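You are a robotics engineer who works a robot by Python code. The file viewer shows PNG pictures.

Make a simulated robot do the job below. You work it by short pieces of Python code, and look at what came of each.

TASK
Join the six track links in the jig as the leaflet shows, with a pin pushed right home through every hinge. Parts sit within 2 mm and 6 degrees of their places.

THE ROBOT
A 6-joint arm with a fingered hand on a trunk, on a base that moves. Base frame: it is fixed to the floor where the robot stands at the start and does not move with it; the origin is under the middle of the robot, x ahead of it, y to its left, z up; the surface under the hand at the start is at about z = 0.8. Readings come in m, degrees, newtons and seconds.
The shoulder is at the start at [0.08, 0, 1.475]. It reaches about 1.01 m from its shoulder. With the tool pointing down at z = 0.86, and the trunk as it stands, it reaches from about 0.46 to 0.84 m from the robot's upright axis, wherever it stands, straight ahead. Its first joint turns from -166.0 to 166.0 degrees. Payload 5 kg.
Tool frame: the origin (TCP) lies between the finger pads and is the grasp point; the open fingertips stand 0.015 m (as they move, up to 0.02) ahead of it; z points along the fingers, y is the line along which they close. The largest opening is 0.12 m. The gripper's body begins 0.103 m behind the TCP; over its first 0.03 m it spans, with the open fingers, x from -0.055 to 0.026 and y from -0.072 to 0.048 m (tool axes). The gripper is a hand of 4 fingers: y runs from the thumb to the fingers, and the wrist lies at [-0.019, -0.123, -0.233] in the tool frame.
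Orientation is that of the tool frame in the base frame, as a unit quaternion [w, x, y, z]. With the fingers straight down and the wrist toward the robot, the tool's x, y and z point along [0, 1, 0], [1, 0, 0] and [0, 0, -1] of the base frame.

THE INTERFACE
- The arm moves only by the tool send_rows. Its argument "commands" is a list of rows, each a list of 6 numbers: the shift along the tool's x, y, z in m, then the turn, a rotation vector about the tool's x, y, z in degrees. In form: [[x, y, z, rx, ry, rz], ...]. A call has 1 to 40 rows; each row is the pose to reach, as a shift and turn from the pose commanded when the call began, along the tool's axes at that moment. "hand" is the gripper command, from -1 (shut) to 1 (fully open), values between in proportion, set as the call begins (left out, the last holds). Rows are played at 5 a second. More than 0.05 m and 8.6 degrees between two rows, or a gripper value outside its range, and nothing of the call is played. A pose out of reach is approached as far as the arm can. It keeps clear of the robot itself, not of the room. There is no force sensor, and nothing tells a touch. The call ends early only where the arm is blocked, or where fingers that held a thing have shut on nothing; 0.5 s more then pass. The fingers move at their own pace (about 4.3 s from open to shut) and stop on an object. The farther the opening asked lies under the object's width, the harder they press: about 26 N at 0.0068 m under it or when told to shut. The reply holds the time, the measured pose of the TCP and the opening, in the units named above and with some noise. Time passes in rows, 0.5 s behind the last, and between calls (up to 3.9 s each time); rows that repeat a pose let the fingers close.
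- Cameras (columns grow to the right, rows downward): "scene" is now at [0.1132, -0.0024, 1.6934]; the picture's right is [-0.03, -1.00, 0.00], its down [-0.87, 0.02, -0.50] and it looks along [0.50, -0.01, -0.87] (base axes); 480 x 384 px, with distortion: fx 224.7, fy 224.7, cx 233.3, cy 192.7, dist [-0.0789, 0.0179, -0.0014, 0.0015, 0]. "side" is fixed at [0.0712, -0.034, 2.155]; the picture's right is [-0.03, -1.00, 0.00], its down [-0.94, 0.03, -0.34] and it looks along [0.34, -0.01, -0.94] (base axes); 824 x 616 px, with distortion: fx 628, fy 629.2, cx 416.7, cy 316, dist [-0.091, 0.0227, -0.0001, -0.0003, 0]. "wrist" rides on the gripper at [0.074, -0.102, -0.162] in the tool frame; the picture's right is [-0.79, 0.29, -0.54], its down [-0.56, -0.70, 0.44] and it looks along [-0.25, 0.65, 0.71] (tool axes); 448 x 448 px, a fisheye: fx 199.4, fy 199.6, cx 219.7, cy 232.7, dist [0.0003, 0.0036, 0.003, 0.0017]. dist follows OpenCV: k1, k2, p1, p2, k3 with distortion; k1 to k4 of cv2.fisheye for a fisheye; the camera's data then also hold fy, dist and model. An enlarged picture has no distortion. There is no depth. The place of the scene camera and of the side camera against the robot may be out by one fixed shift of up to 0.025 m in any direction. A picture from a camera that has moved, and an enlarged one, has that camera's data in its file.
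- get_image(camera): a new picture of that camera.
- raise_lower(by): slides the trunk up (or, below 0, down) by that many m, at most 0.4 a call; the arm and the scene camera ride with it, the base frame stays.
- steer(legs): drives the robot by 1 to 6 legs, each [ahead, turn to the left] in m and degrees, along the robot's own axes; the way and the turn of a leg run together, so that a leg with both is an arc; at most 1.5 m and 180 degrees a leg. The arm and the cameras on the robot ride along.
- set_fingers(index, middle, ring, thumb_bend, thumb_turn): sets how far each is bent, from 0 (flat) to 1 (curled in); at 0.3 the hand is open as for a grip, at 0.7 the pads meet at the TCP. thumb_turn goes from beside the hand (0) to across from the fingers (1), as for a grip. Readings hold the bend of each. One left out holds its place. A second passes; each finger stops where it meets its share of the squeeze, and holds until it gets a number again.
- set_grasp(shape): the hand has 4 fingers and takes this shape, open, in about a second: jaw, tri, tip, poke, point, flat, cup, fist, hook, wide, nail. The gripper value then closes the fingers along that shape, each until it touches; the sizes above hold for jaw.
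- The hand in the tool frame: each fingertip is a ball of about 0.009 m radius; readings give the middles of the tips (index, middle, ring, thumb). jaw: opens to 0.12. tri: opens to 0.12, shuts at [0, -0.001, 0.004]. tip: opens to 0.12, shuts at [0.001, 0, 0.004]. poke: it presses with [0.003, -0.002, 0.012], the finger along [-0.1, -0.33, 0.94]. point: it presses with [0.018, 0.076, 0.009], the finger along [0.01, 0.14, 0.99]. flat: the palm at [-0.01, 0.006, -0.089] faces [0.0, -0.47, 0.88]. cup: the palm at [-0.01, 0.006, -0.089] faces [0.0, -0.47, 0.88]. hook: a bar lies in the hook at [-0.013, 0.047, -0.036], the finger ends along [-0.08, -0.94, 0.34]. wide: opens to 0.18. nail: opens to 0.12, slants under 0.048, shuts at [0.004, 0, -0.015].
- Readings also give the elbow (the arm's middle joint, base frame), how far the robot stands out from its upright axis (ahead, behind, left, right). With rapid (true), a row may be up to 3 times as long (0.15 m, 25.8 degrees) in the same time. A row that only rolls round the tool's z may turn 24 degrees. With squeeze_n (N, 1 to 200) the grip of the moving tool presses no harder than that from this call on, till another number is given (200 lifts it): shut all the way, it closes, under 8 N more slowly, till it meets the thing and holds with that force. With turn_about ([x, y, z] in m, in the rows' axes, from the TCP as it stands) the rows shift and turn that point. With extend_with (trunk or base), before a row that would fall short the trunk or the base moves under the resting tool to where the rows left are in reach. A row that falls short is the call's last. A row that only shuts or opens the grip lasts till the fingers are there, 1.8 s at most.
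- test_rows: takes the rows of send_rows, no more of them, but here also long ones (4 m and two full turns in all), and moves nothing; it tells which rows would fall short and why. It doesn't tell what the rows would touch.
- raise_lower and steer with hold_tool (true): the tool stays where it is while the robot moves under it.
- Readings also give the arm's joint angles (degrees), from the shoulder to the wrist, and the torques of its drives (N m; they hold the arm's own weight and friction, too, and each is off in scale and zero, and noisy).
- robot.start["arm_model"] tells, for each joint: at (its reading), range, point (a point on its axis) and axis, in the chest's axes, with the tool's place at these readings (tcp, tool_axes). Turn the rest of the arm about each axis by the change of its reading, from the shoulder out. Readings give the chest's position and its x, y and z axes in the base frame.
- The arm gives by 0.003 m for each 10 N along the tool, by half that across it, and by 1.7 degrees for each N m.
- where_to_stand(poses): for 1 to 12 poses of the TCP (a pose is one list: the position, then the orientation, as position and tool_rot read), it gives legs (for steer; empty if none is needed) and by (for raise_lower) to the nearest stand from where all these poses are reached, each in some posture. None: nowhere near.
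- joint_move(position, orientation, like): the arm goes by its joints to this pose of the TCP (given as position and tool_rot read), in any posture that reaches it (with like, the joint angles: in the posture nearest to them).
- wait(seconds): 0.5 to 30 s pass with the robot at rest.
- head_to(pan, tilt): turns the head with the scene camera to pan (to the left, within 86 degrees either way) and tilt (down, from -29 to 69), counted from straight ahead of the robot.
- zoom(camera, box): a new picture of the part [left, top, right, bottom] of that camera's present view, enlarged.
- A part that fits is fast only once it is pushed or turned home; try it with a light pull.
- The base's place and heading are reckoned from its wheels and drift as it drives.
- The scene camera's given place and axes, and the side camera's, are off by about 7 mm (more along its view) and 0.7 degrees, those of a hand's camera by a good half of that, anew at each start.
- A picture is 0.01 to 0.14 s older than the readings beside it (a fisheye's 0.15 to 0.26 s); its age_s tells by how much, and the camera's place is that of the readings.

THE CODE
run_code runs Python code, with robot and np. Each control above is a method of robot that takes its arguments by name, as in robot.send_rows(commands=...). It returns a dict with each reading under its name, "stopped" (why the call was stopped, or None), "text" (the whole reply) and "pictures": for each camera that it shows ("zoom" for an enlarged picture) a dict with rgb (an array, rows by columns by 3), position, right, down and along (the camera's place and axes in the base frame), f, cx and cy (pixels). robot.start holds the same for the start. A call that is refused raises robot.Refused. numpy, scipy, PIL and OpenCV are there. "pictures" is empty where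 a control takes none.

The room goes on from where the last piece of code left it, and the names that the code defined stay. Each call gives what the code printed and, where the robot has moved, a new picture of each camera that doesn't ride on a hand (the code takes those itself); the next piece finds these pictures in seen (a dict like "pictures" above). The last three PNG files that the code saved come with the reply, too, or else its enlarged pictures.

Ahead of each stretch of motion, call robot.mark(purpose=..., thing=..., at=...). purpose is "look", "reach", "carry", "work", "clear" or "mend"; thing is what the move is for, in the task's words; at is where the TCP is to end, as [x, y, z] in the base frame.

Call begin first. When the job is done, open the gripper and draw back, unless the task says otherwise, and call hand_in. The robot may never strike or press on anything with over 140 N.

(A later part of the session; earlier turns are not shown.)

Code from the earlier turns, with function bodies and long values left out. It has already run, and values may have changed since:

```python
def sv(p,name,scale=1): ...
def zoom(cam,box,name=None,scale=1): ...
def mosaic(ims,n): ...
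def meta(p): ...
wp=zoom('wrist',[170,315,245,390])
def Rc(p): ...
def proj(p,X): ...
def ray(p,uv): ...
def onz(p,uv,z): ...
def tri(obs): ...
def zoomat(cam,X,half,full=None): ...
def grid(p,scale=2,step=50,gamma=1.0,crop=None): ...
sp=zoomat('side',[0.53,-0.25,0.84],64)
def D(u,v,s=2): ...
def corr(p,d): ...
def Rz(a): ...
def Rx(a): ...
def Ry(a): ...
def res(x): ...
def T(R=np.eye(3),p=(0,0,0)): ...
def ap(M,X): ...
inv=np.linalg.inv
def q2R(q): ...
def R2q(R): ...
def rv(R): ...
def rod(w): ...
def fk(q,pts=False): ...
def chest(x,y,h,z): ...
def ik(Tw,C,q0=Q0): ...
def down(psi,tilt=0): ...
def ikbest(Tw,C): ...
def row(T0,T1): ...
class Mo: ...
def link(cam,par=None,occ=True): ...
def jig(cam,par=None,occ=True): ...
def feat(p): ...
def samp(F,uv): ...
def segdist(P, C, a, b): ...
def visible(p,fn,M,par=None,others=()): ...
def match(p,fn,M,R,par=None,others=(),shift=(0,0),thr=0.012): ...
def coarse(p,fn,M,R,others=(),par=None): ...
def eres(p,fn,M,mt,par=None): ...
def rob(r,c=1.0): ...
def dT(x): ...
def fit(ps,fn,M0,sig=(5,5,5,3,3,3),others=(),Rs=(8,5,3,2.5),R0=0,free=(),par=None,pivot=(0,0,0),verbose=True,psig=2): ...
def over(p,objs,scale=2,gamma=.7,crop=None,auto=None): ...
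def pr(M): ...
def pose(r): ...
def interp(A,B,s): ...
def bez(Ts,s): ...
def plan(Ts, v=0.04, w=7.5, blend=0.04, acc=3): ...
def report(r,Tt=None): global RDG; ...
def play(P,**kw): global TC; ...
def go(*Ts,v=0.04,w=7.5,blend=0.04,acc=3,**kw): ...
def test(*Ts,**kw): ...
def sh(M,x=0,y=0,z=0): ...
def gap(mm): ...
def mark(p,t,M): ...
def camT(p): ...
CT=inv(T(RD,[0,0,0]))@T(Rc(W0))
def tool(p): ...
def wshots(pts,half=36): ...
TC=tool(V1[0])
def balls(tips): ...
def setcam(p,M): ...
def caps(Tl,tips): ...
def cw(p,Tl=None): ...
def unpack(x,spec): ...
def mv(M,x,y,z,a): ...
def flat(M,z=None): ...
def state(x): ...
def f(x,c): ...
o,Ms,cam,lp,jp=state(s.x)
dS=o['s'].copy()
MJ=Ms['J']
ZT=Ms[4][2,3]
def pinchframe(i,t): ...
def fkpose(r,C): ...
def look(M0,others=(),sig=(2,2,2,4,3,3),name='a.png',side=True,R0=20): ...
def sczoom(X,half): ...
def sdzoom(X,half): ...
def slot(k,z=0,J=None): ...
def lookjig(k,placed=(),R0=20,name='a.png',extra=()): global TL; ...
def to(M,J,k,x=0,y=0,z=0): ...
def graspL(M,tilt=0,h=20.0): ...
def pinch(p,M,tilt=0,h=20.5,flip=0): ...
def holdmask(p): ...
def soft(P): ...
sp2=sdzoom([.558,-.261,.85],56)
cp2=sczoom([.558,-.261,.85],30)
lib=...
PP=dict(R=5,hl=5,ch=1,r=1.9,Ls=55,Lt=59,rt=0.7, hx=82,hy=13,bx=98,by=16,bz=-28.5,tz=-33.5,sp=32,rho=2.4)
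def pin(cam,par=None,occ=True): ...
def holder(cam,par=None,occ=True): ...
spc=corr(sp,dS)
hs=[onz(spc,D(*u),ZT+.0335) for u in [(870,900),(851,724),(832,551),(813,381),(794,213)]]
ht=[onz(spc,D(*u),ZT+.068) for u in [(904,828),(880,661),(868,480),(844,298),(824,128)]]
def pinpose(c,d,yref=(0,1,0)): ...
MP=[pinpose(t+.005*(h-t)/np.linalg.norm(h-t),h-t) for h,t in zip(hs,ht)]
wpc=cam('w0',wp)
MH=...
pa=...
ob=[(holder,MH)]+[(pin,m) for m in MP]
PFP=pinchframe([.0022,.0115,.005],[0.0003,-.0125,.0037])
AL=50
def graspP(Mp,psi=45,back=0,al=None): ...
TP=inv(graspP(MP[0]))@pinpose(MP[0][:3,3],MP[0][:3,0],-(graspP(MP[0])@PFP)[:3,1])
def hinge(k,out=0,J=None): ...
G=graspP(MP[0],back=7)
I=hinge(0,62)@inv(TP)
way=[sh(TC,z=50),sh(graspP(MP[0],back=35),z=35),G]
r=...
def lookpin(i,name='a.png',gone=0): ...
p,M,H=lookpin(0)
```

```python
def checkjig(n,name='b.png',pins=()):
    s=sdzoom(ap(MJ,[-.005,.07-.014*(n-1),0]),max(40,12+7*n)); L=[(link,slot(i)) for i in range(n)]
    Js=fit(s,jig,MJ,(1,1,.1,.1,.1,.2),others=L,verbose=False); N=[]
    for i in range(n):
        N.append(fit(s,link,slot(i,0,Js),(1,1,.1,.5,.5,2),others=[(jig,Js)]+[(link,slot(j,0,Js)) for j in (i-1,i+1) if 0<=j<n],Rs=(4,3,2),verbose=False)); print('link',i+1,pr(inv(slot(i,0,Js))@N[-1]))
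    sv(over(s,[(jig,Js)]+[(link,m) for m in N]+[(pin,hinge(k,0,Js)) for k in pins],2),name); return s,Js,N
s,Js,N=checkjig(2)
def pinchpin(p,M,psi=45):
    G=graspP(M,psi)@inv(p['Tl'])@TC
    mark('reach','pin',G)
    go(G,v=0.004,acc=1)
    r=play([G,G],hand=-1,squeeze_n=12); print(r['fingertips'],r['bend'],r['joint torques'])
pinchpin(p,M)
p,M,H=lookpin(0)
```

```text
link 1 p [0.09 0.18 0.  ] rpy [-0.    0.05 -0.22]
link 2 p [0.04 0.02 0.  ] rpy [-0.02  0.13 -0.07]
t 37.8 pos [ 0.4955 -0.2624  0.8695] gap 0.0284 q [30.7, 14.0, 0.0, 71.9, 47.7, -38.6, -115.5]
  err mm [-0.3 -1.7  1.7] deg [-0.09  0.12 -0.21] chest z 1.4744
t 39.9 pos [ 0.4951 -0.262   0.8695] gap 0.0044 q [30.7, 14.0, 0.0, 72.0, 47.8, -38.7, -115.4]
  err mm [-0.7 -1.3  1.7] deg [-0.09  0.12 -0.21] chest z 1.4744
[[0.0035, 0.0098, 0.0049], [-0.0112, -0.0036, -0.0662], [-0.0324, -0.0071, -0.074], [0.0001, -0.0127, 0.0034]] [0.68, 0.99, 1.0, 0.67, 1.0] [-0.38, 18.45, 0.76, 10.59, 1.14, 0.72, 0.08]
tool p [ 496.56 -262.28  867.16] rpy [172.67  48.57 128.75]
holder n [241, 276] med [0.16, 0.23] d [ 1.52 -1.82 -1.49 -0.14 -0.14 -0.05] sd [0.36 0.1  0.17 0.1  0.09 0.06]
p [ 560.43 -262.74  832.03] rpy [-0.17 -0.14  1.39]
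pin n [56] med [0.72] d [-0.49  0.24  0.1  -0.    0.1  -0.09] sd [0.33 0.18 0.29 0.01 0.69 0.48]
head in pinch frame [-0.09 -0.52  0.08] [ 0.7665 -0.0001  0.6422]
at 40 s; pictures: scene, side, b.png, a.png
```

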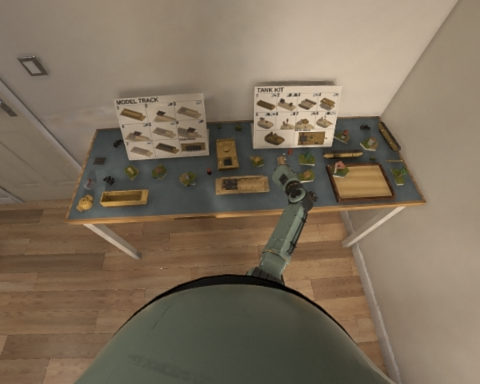

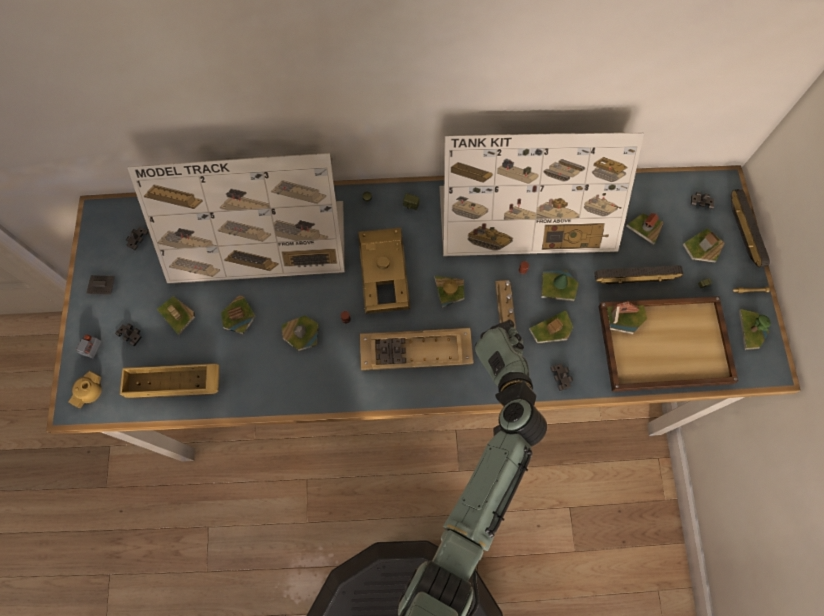

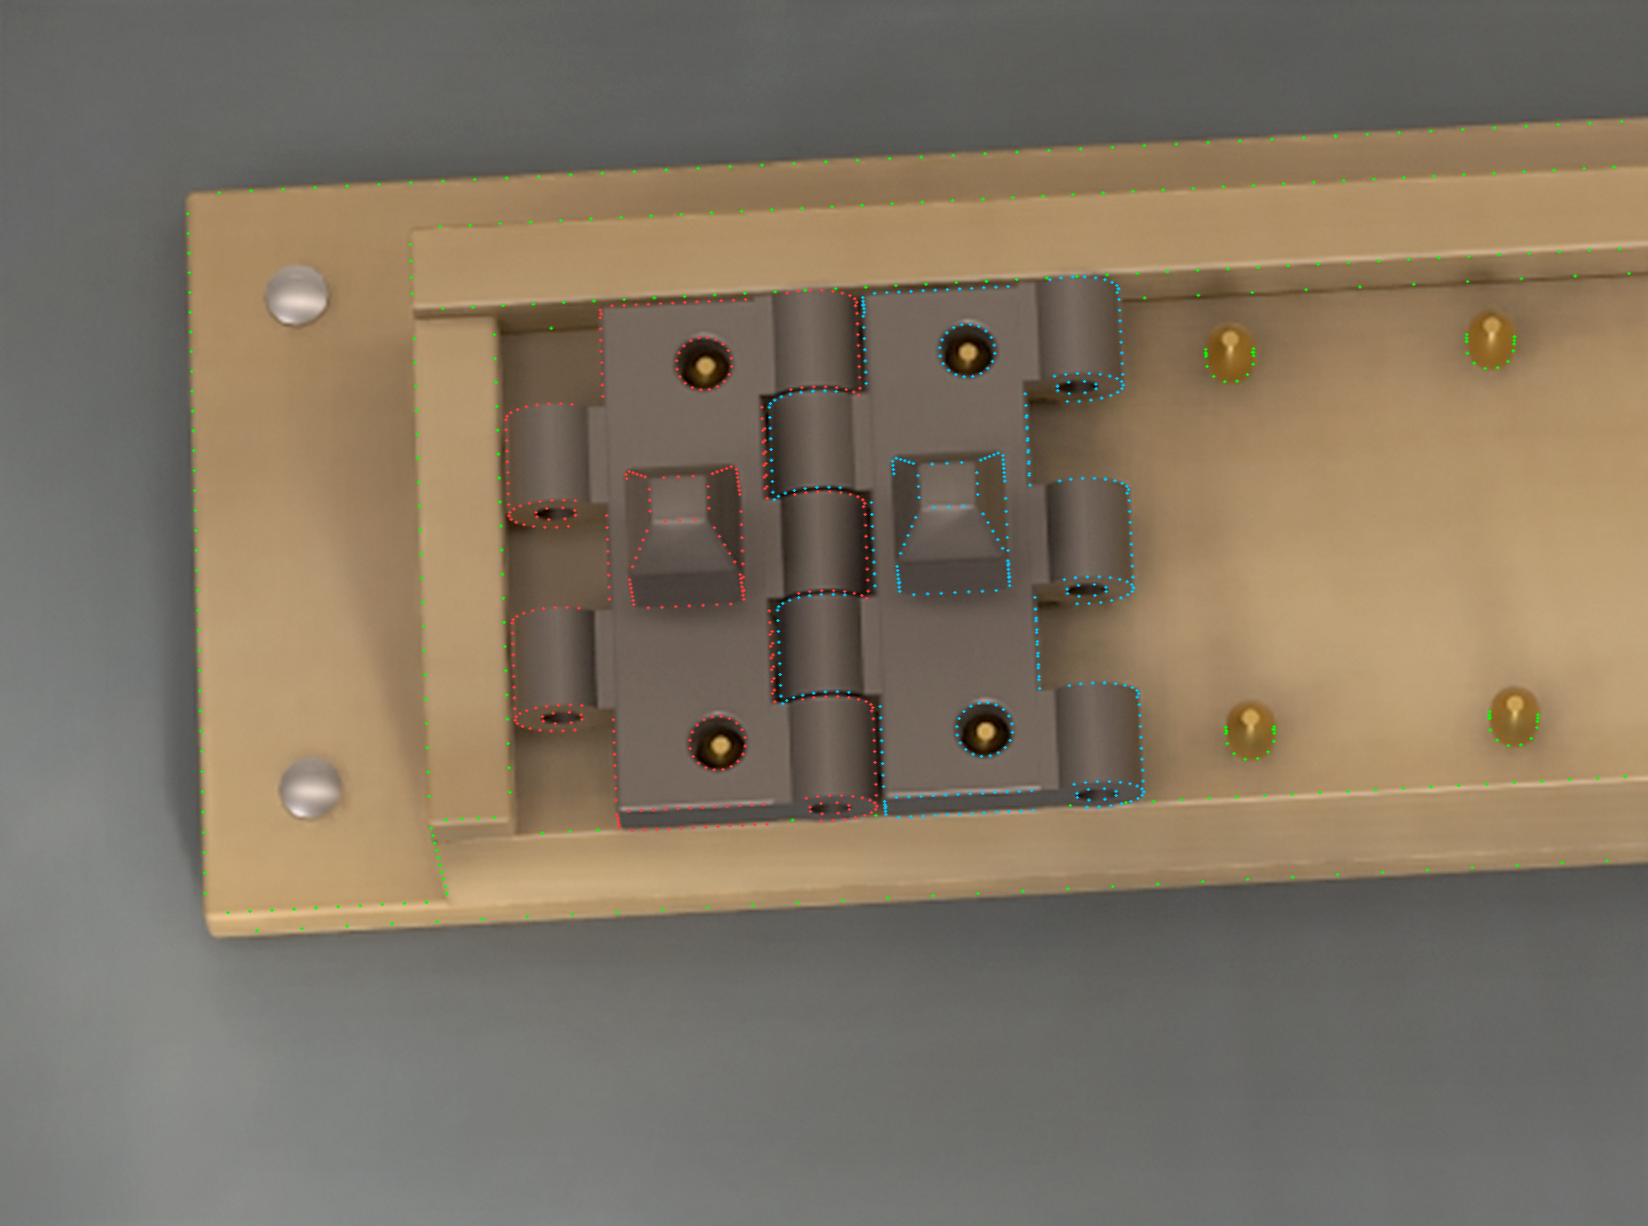

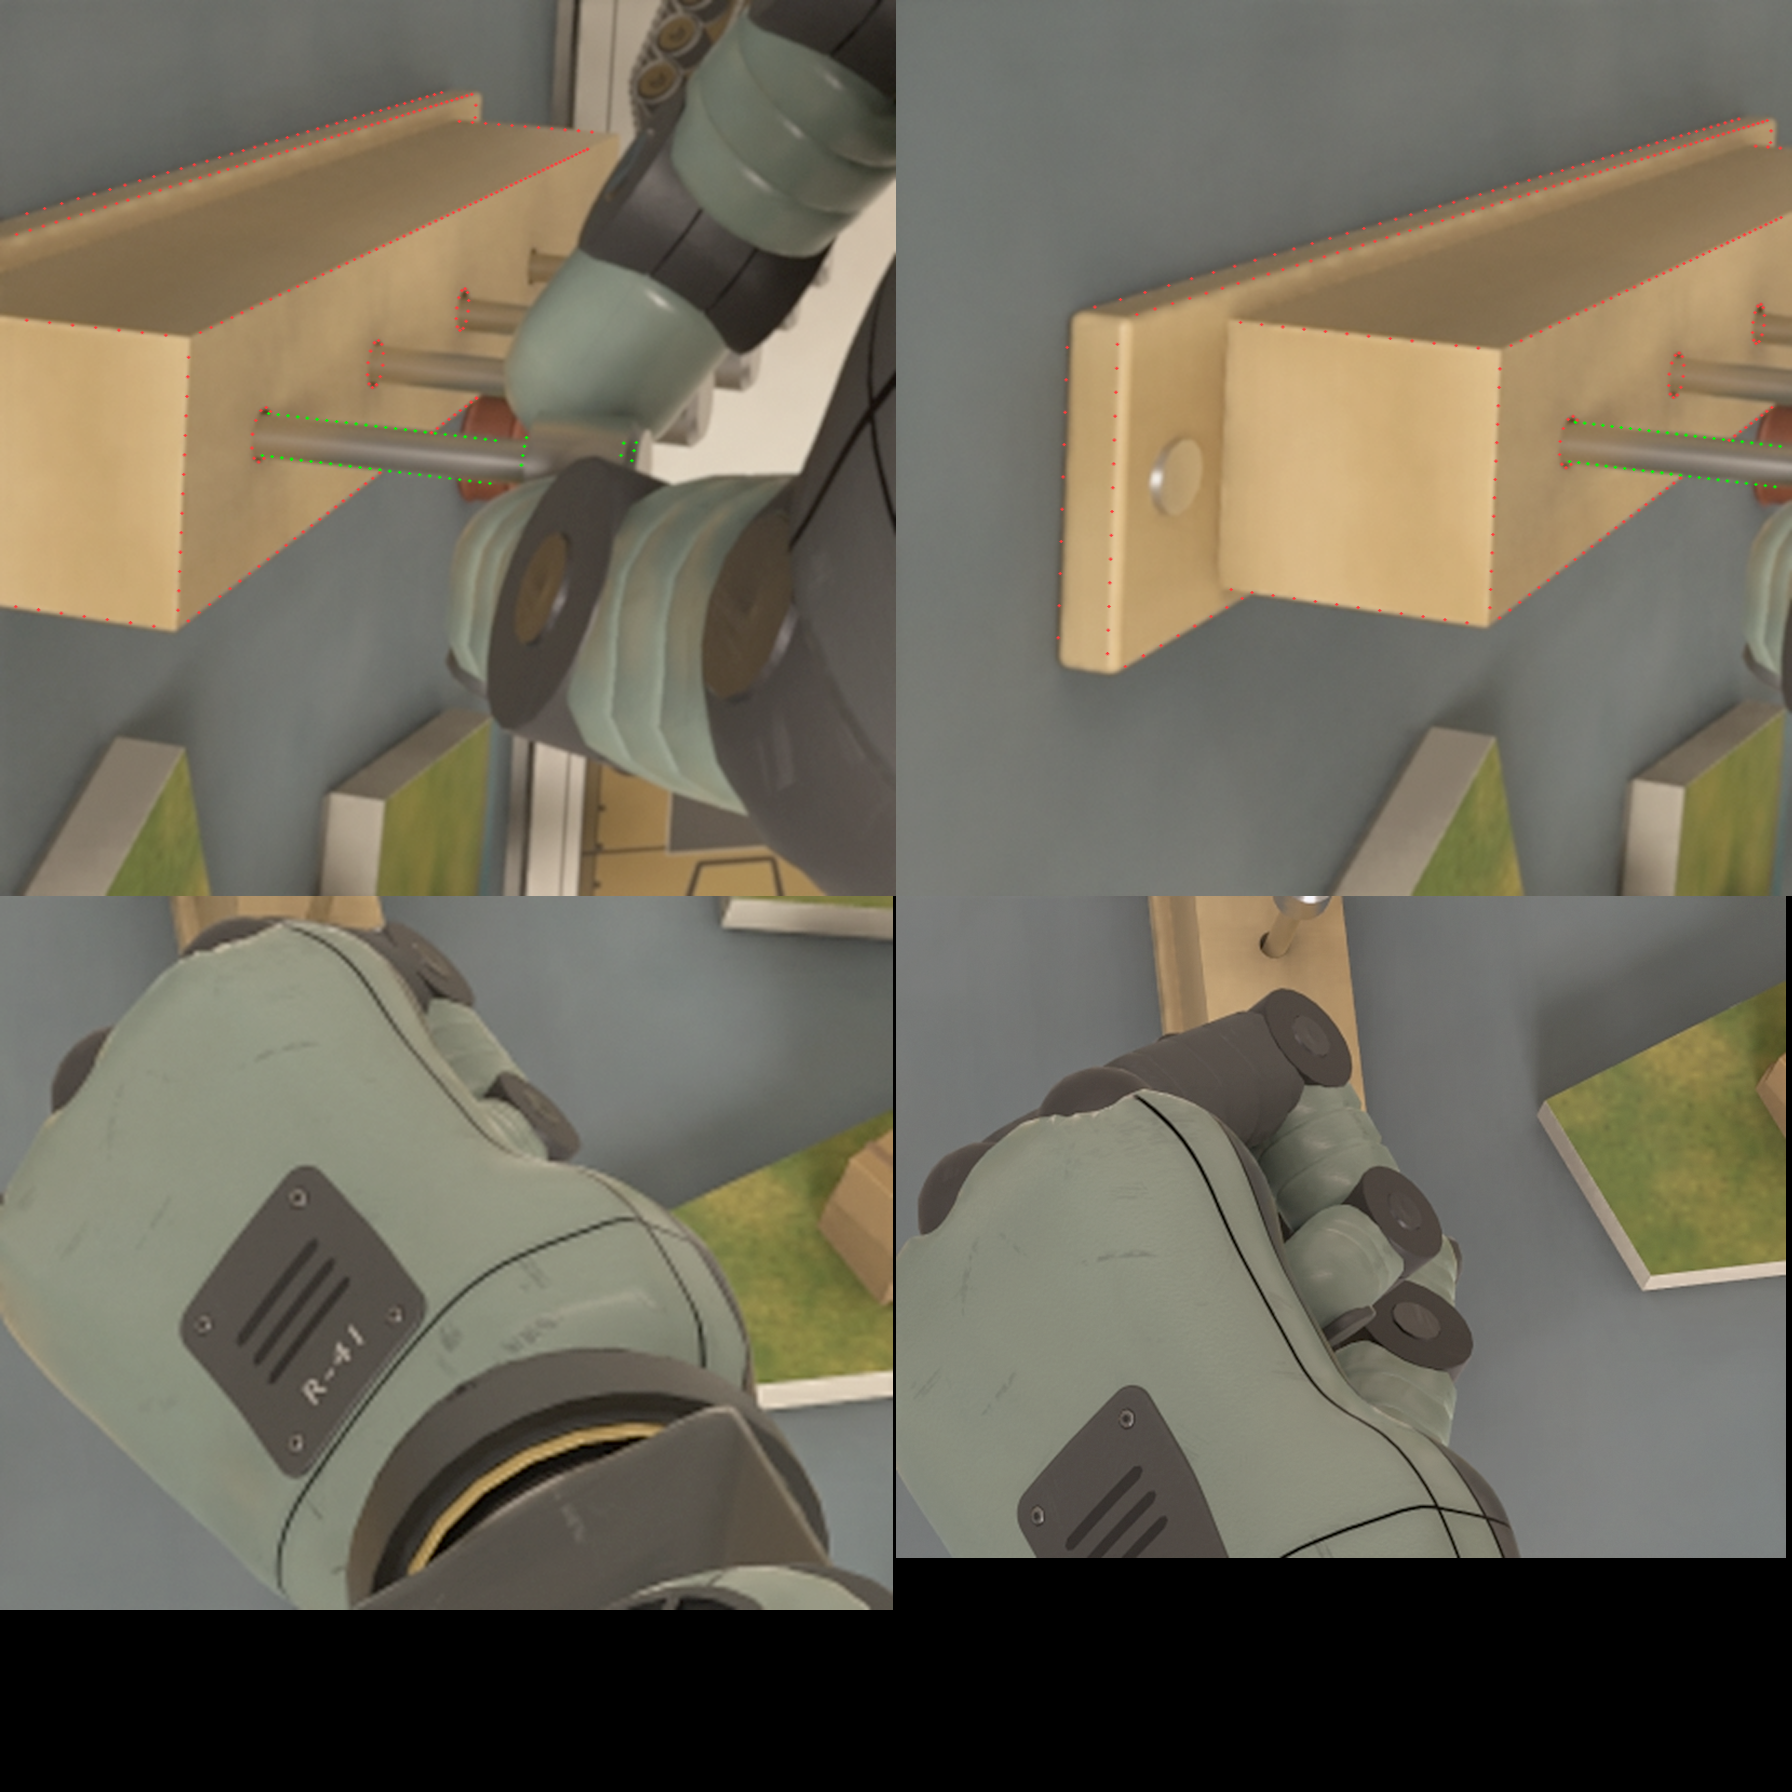

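```python
def canon(TP): return pinpose(TP[:3,3],TP[:3,0],-PFP[:3,1])
TP=canon(inv(p['Tl'])@M)
d=-M[:3,0]*1000; G=sh(TC,*(d*.048))
mark('carry','pin',G)
r=go(G,v=0.012); print(r['fingertips'],r['bend'],r['joint torques'])
V,F=wshots([ap(TC@TP,[.028,0,0])],38); p=cw(V[0]); 
sv(over(p,[(pin,p['Tl']@TP)],3.5),'a.png')
```

```text
t 41.8 pos [ 0.4965 -0.2615  0.9175] gap 0.0042 q [30.7, 13.3, 0.0, 81.0, 41.1, -44.7, -106.6]
  err mm [-0.3 -0.5  1.7] deg [-0.14  0.13 -0.12] chest z 1.4744
[[0.0029, 0.0088, 0.0045], [-0.0115, -0.0026, -0.0702], [-0.0336, -0.0045, -0.0779], [0.0001, -0.0127, 0.0034]] [0.68, 1.0, 1.0, 0.67, 1.0] [-0.94, 18.13, 0.8, 10.8, 1.32, 1.14, 0.06]
at 42 s; pictures: scene, side, a.png
```

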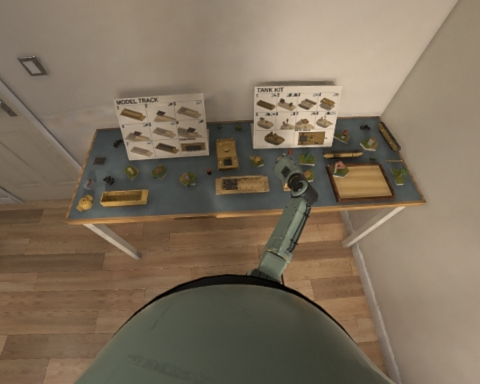

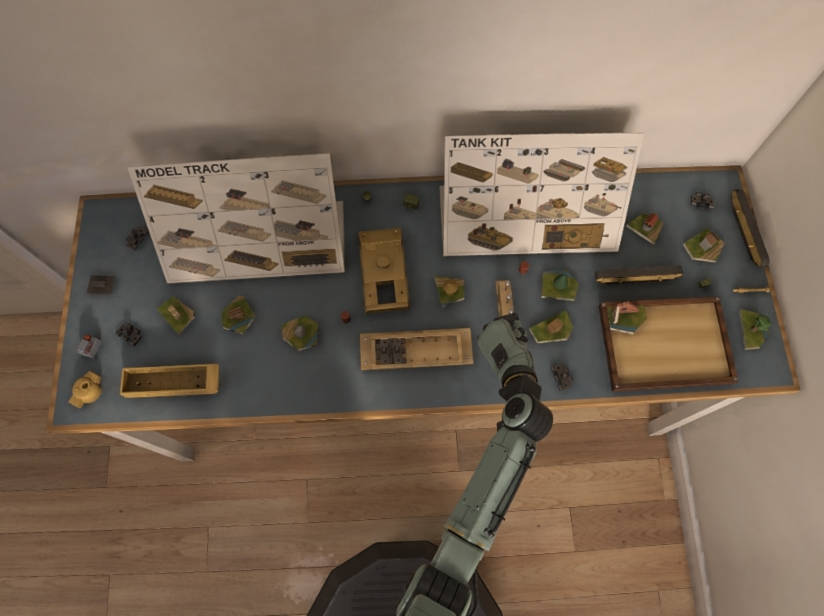

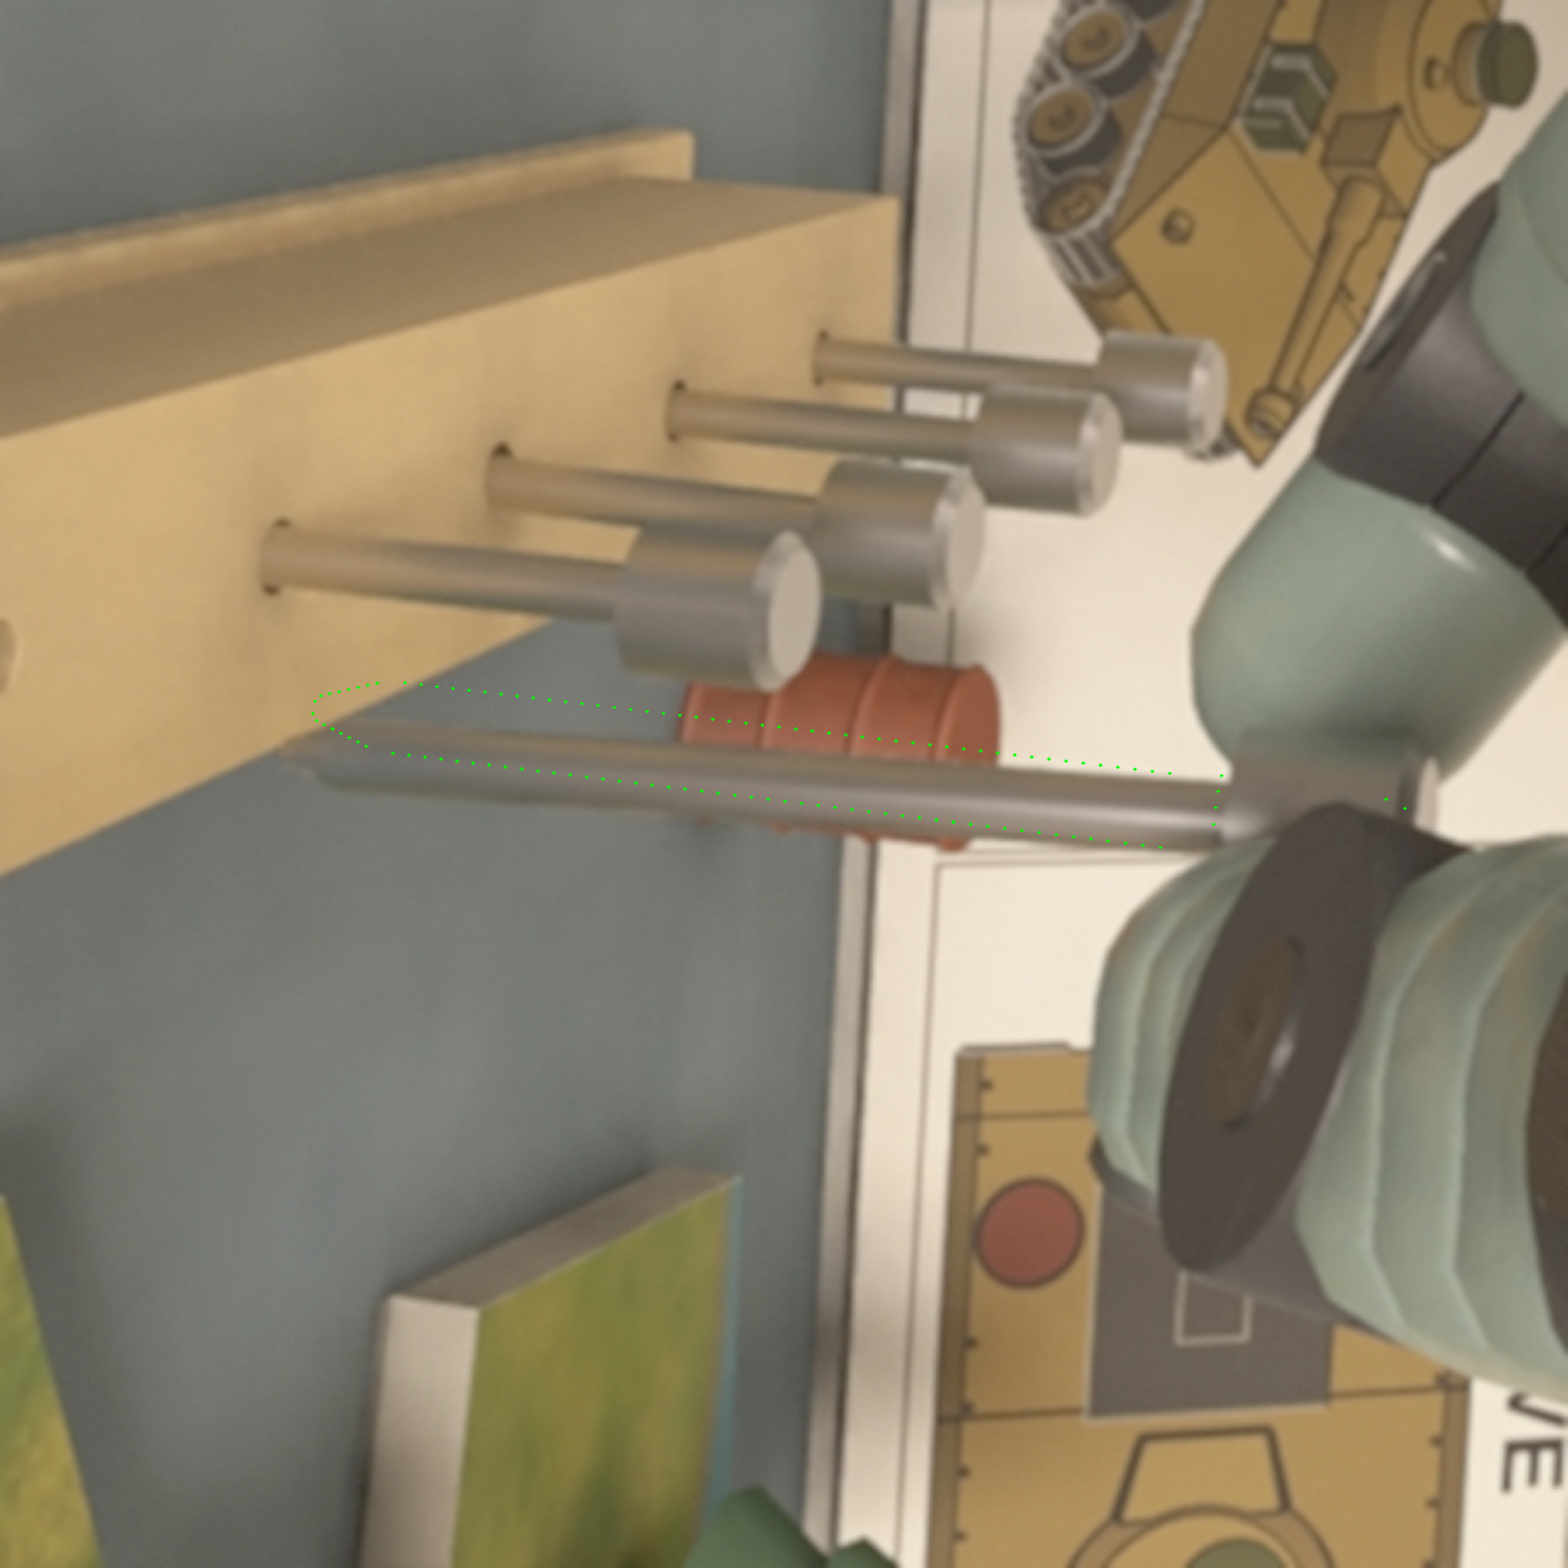

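```python
PP.update(Ls=57.5,Lt=60.5,rt=.8)
def aimpin(p,TP,uv):
    # turn the pin about its head so that its tip lies on this pixel's ray
    M=p['Tl']@TP; d=ray(p,uv); o=p['position']-M[:3,3]; L=PP['Lt']/1000; b=o@d; t=-b+np.sqrt(b*b-o@o+L*L)
    return canon(inv(p['Tl'])@pinpose(M[:3,3],o+t*d))
TP=aimpin(p,TP,D(286,750,3.5)); print(TP[:3,0],TP[:3,3])
def pinway(k,out=68):
    I=hinge(k,out)@inv(TP); m1=interp(TC,I,.35); m1[:3,3]=[min(TC[0,3]-.07,.47),.7*TC[1,3]+.3*I[1,3],.945]; m2=interp(TC,I,.93); m2[:3,3]=I[:3,3]+[-.012,-.008,.035]
    way=[m1,m2,I]
    for q in plan([TC,*way],blend=.06)[::2]: print('tip',(ap(q@TP,[.06,0,0])*1000).round(0),'cam',(ap(q,CT[:3,3])*1000).round(0))
    return way
way=pinway(0)
if test(*way,blend=.06):
    mark('carry','pin',way[-1])
    r=play(soft(plan([TC,*way],blend=.06))); print(r['fingertips'],r['joint torques'])
    V,F=wshots([ap(TC@TP,[.035,0,0]),ap(slot(0),[-.01,-.01,0])],40); P=[cw(v) for v in V]; p=P[0]
    s=sdzoom(ap(TC@TP,[.045,0,0]),45); c=sczoom(ap(TC@TP,[.045,0,0]),20)
    ob=[(pin,p['Tl']@TP),(jig,MJ),(link,slot(0)),(link,slot(1))]
    sv(mosaic([over(P[0],ob,2),over(P[1],ob,2),over(c,ob[:1],1.86),over(s,ob[:1],1.08)],2),'a.png')
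```

```text
[ 0.7452 -0.1322  0.6536] [ 0.0011 -0.001   0.0044]
tip [ 493. -260.  853.] cam [ 299. -205.  958.]
tip [ 481. -232.  861.] cam [ 290. -164.  963.]
tip [ 468. -200.  872.] cam [ 282. -116.  973.]
tip [ 456. -170.  884.] cam [279. -72. 988.]
tip [ 449. -138.  889.] cam [283. -28. 998.]
tip [ 448. -106.  885.] cam [ 293.   12. 1002.]
tip [445. -77. 882.] cam [ 303.   47. 1009.]
tip [442. -50. 879.] cam [ 312.   74. 1018.]
tip [437. -26. 875.] cam [ 318.   95. 1026.]
tip [432.  -5. 869.] cam [ 322.  108. 1033.]
tip [438.   2. 846.] cam [ 334.  107. 1018.]
22 rows: every row is in reach
t 47.0 pos [ 0.378  -0.0015  0.8421] gap 0.0047 q [-21.5, -0.4, 0.0, 86.5, -52.6, -76.9, 140.8]
  err mm [ 0.5 -1.4  1.3] deg [-0.17 -0.2  -0.03] chest z 1.4744
[[0.0029, 0.0088, 0.0045], [-0.0115, -0.0026, -0.0702], [-0.0336, -0.0045, -0.0779], [0.0015, -0.0136, 0.003]] [-0.48, 11.7, 0.69, 10.29, -1.59, -0.15, -0.04]
at 47 s; pictures: scene, side, a.png
```

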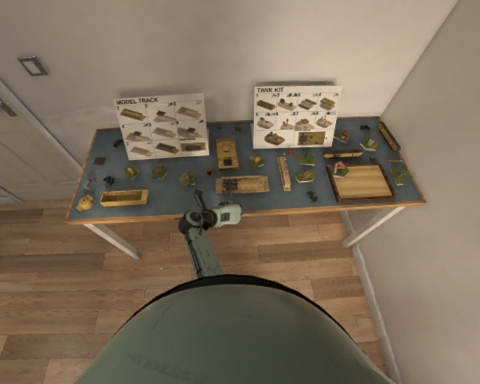

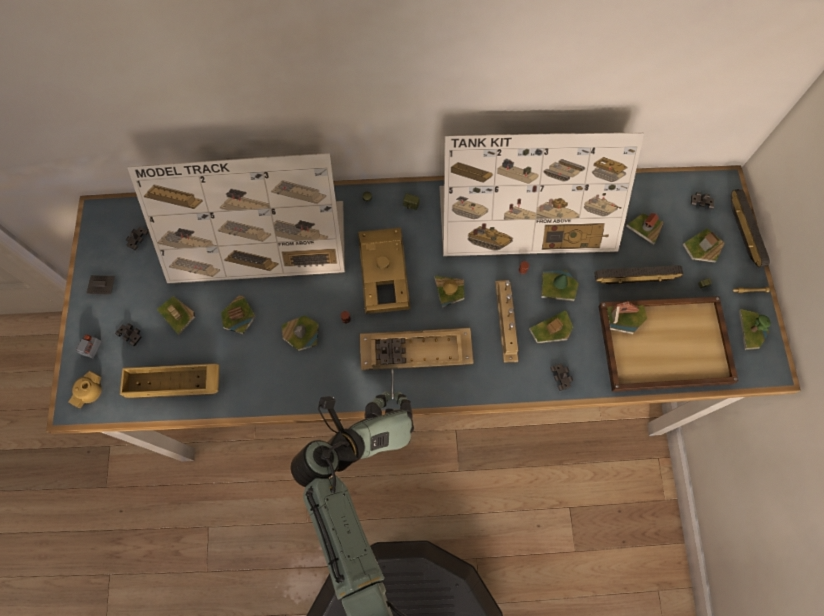

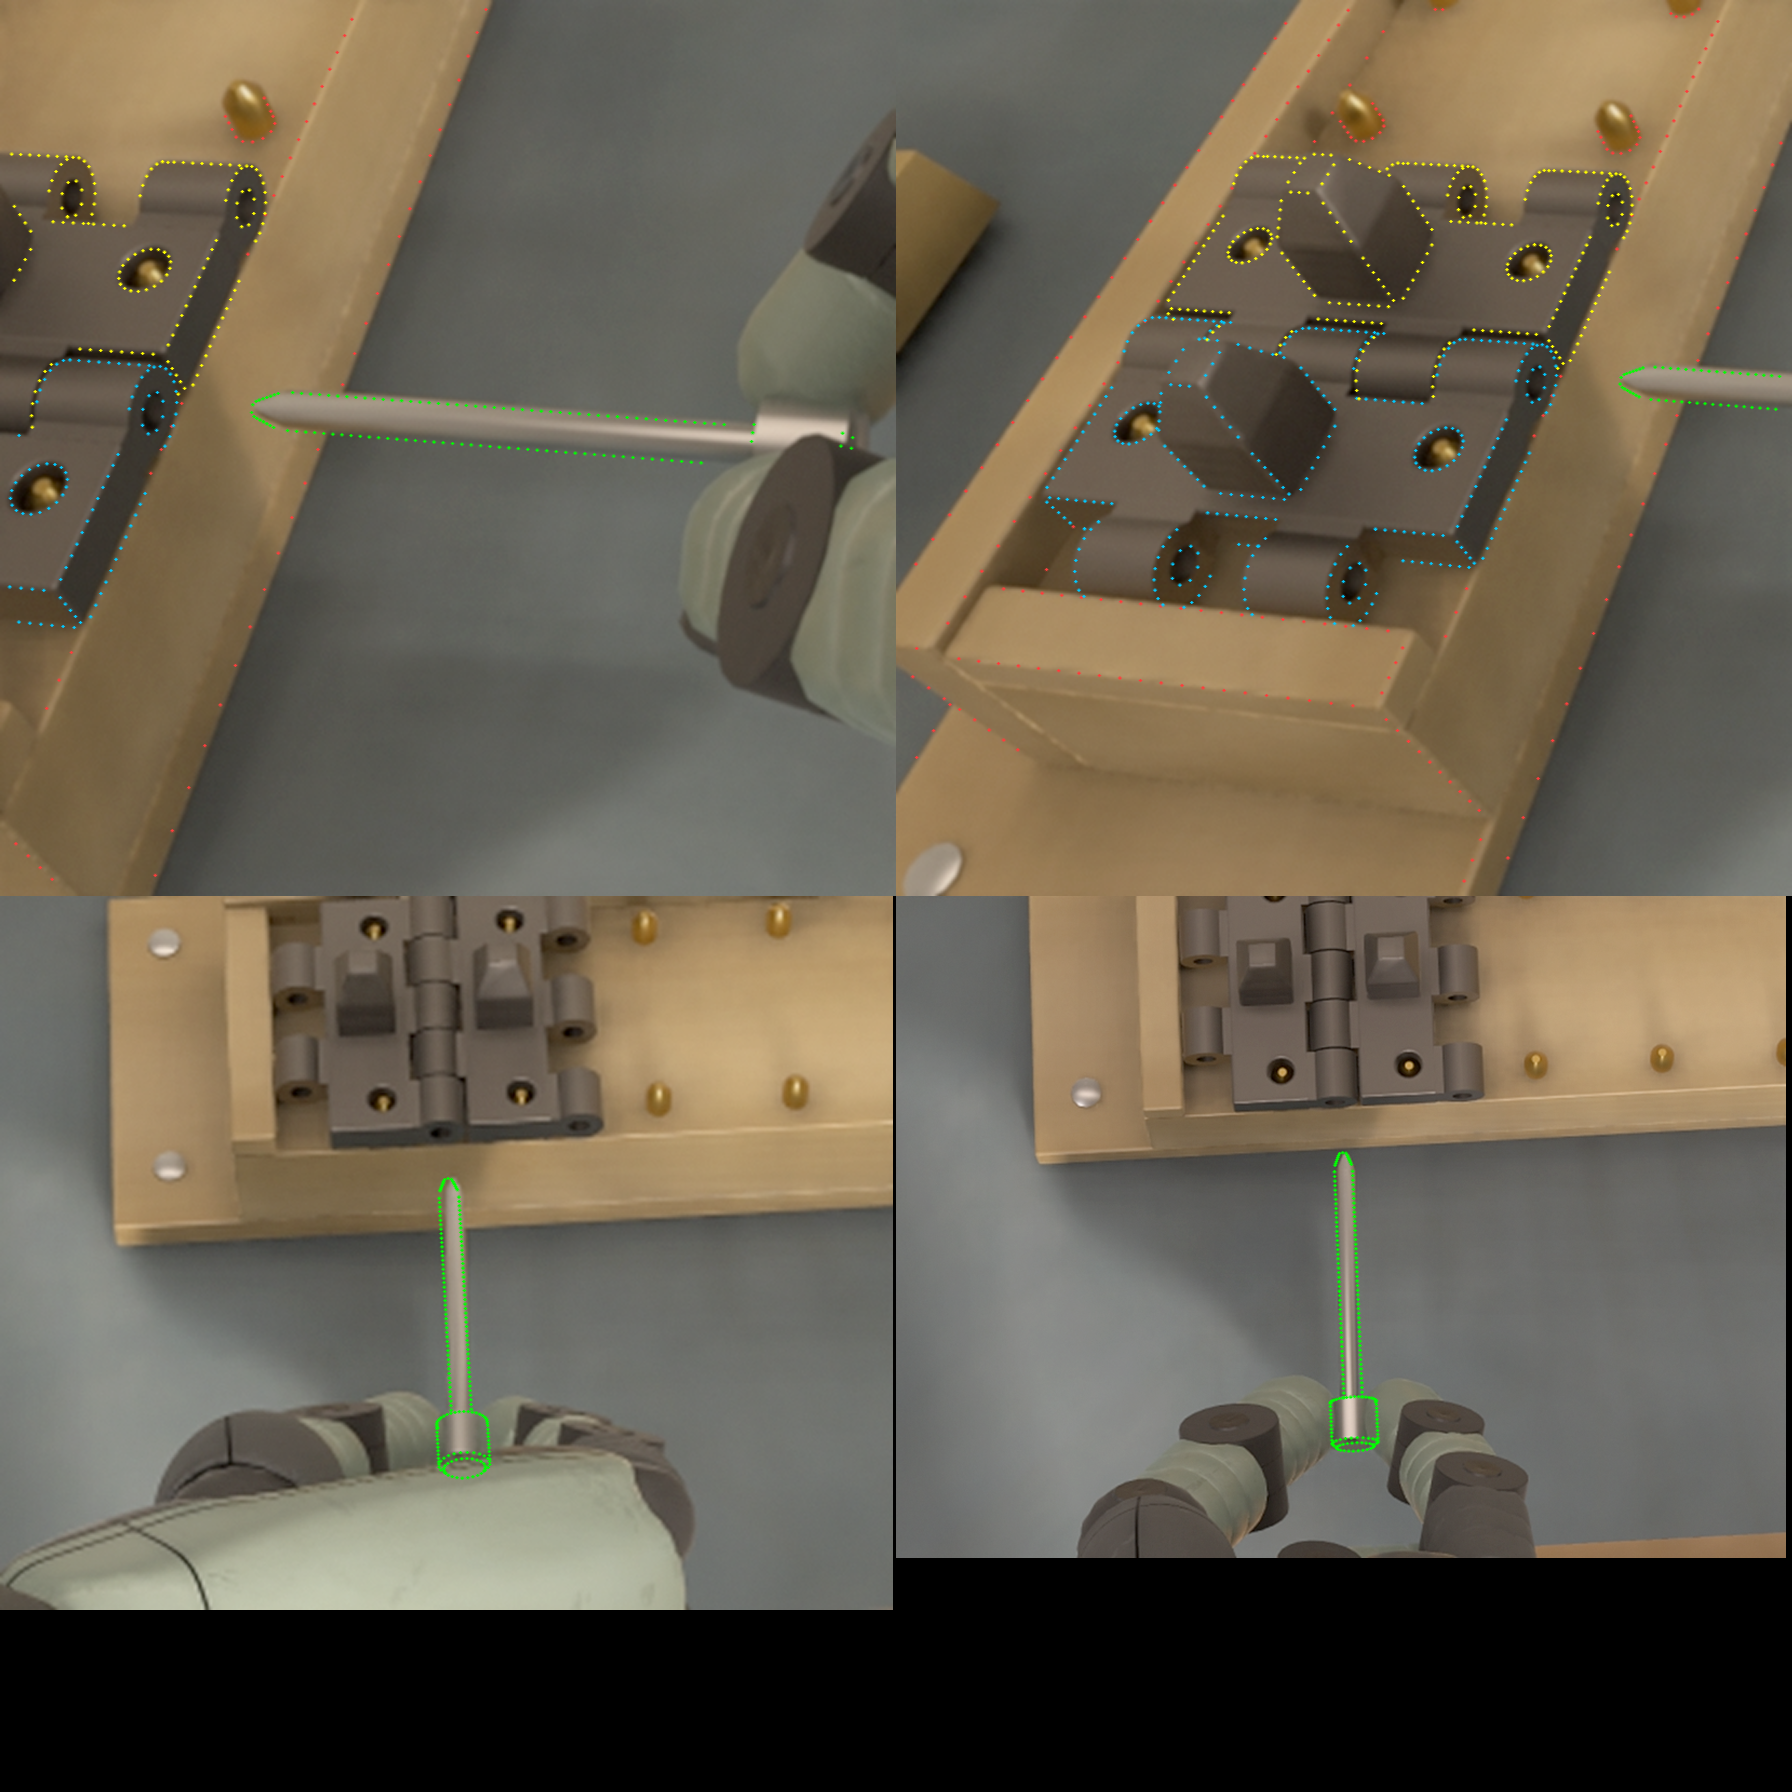

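```python
def moved(p,A):
    q=setcam(p,A@camT(p))
    if 'Tl' in p: q['Tl']=A@p['Tl']; q['caps']=[(ap(A,a),ap(A,b),r) for a,b,r in p.get('caps',[])]
    return q
def lookins(k,n,name='a.png',free=(),M0=None,sig=(1.5,1.5,1.5,.01,3,3)):
    global TP
    M0_=TC@TP if M0 is None else M0
    mid=(M0_[:3,3]+hinge(k,-12)[:3,3])/2
    V,F=wshots([mid,ap(slot(k),[-.01,.005,-.005])],40); P=[cw(v) for v in V]
    s=sdzoom(mid+[.015,0,0],45); c=sczoom(mid+[.015,0,0],24)
    L=[(link,slot(i)) for i in range(n)]+[(pin,hinge(j)) for j in range(k)]
    J=fit(P,jig,MJ,(2,2,1.5,.15,.15,.2),others=L+[(pin,M0_)],R0=20); A=MJ@inv(J); P=[moved(p,A) for p in P]
    Js=fit(s,jig,MJ,(1,1,.05,.02,.02,.05),others=L,verbose=False); s=moved(s,MJ@inv(Js))
    Jc=fit(c,jig,MJ,(3,3,.05,.02,.02,.2),others=L,R0=15,verbose=False); c=moved(c,MJ@inv(Jc))
    Tl=P[0]['Tl']; cp=caps(Tl,P[0]['tips']); s['caps']=[(a,b,r*.7) for a,b,r in cp]; c['caps']=s['caps']+[(ap(Tl,[0,-.04,-.13]),ap(Tl,[0,.03,-.1]),.028)]
    M=fit([P[0],s,c],pin,Tl@TP if M0 is None else M0,sig,others=L+[(jig,MJ)],free=free,Rs=(7,5,3,2),psig=1)
    if free: M,pa=M; PP.update({k_:float(v) for k_,v in pa.items()})
    N=fit([P[0],P[1],s],link,slot(k),(1,1,.5,1,1,1),others=[o for i,o in enumerate(L) if i!=k]+[(jig,MJ),(pin,M)],Rs=(4,3,2),verbose=False)
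    if M0 is None: TP=canon(inv(Tl)@M); M=Tl@TP
    Hh=inv(hinge(k,-5)); print('bore',(ap(Hh@N,[-.028,-.014,.005])*1000).round(2),'link',pr(inv(slot(k))@N))
    print('tip',(ap(Hh@M,[PP['Lt']/1000,0,0])*1000).round(2),'head face',(ap(Hh@M,[.005,0,0])*1000).round(2),'| in tool',(TP[:3,3]*1000).round(2),TP[:3,0],'| tool-cmd',((Tl[:3,3]-TC[:3,3])*1000).round(2))
    ob=[(pin,M),(jig,MJ)]+L
    sv(mosaic([over(P[0],ob,2),over(s,ob[:1]+L,2,auto=(mid+[.01,0,0],224))],2),name)
    return M
M=lookins(0,2,free=('Ls','Lt','rt'))
```

```text
jig n [93, 238] med [0.41, 0.39] d [-0.63  0.3   0.74  0.07  0.11  0.24] sd [0.19 0.1  0.26 0.1  0.11 0.09]
pin n [104, 156, 125] med [0.36, 0.59, 0.82] d [-0.75  0.33  0.8  -0.    1.5  -1.09] sd [0.16 0.15 0.35 0.01 0.55 0.24]
{'Ls': (57.18, 0.72), 'Lt': (60.5, 0.42), 'rt': (0.71, 0.32)}
bore [-0.01  0.31  0.32] link p [0.04 0.19 0.25] rpy [ 0.16  0.22 -0.28]
tip [-11.78  -1.81  -0.73] head face [-67.25  -0.5    0.57] | in tool [ 1.05 -1.25  3.28] [ 0.7296 -0.113   0.6745] | tool-cmd [ 1.51 -0.66 -0.12]
at 47 s; pictures: a.png
```

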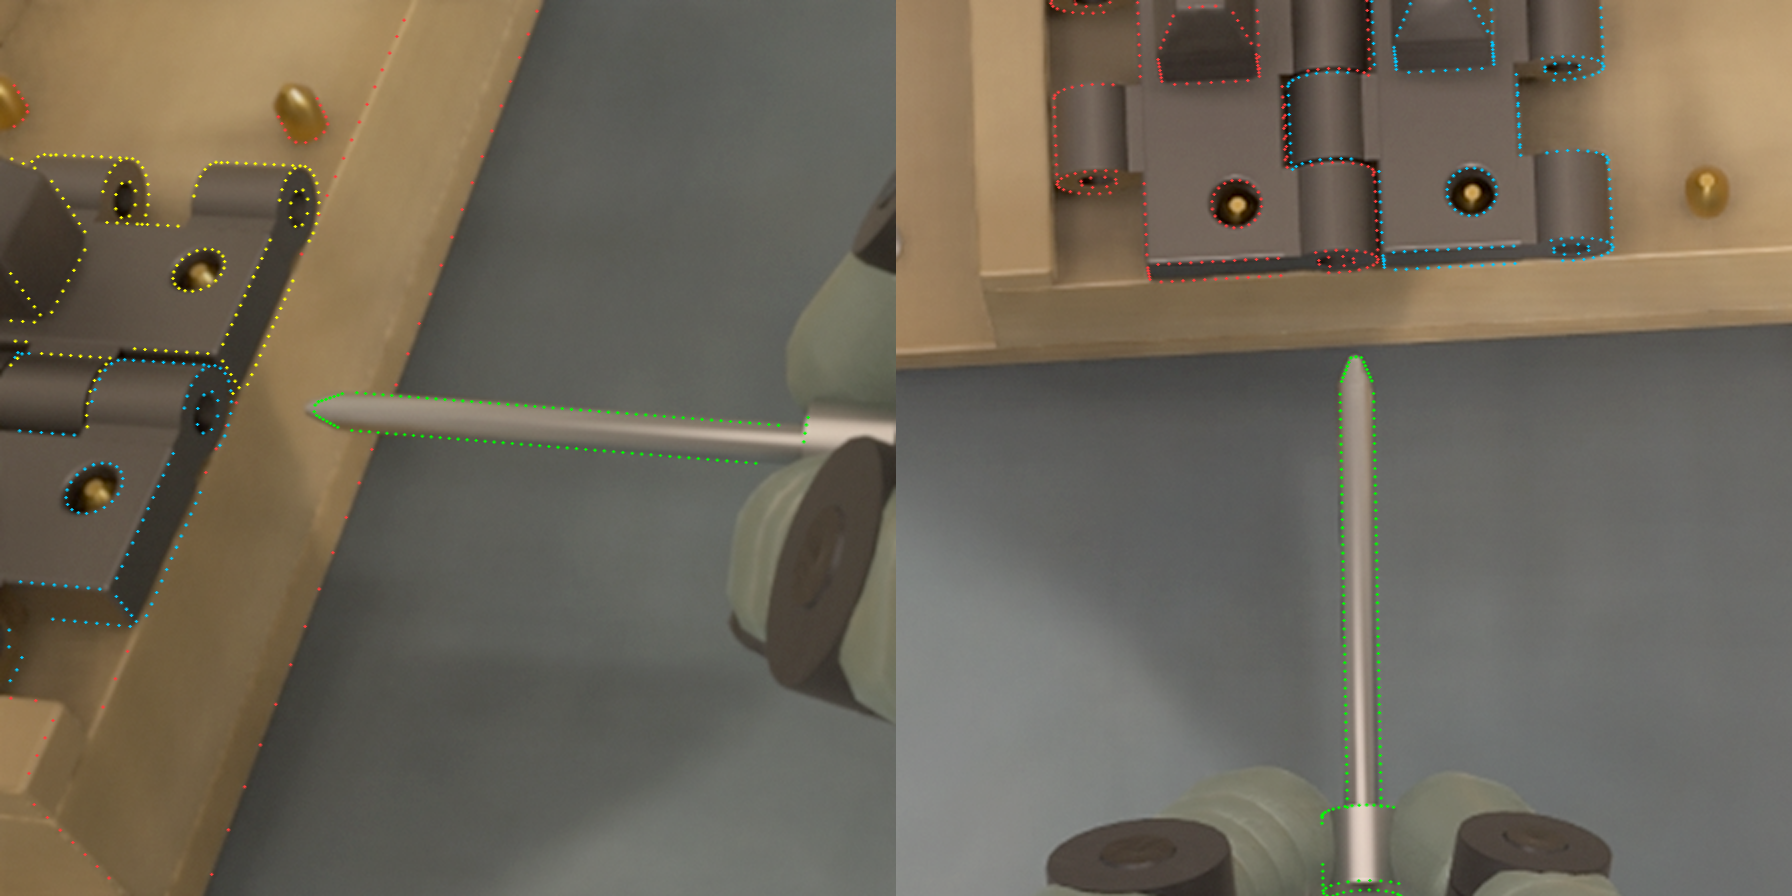

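```python
def pinto(M,k,tipx,y=0,z=0):
    # the tool command that lays the pin on the hinge's axis with its tip tipx mm past the mouth (no roll)
    Hh=hinge(k,-5); R=rod(np.cross(M[:3,0],Hh[:3,0]))@M[:3,:3]
    return T(R,ap(Hh,np.array([tipx-PP['Lt'],y,z])/1000))@inv(M)@TC
way=[pinto(M,0,x,.3,.3) for x in (-8,-4,-1.8,-1.5)]
mark('carry','pin',way[-1])
r=play(way); print(r['fingertips'],r['joint torques'])
M=lookins(0,2)
```

```text
t 48.0 pos [0.3865 0.0002 0.8406] gap 0.0048 q [-21.0, -0.1, 0.0, 85.4, -53.3, -74.2, 141.3]
  err mm [-1.2 -0.5  0.3] deg [-0.28 -0.06 -0.05] chest z 1.4744
[[0.0029, 0.0088, 0.0045], [-0.0115, -0.0026, -0.0702], [-0.0336, -0.0045, -0.0779], [0.0015, -0.0136, 0.003]] [-0.35, 11.41, 0.65, 10.18, -1.66, 0.09, 0.07]
jig n [105, 207] med [0.47, 0.43] d [-1.44 -0.29 -1.45  0.03  0.05  0.14] sd [0.19 0.11 0.27 0.1  0.11 0.09]
pin n [49, 150, 127] med [0.71, 0.64, 0.81] d [-0.41 -0.13 -0.54  0.    1.3  -0.5 ] sd [0.16 0.13 0.37 0.01 0.54 0.21]
bore [-0.04  0.4   0.37] link p [0.01 0.25 0.28] rpy [ 0.16  0.27 -0.33]
tip [-2.41  0.32 -2.03] head face [-57.89   0.73  -0.62] | in tool [ 0.39 -1.07  3.41] [ 0.7147 -0.1039  0.6916] | tool-cmd [ 1.04 -0.04 -0.33]
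at 48 s; pictures: scene, side, a.png
```

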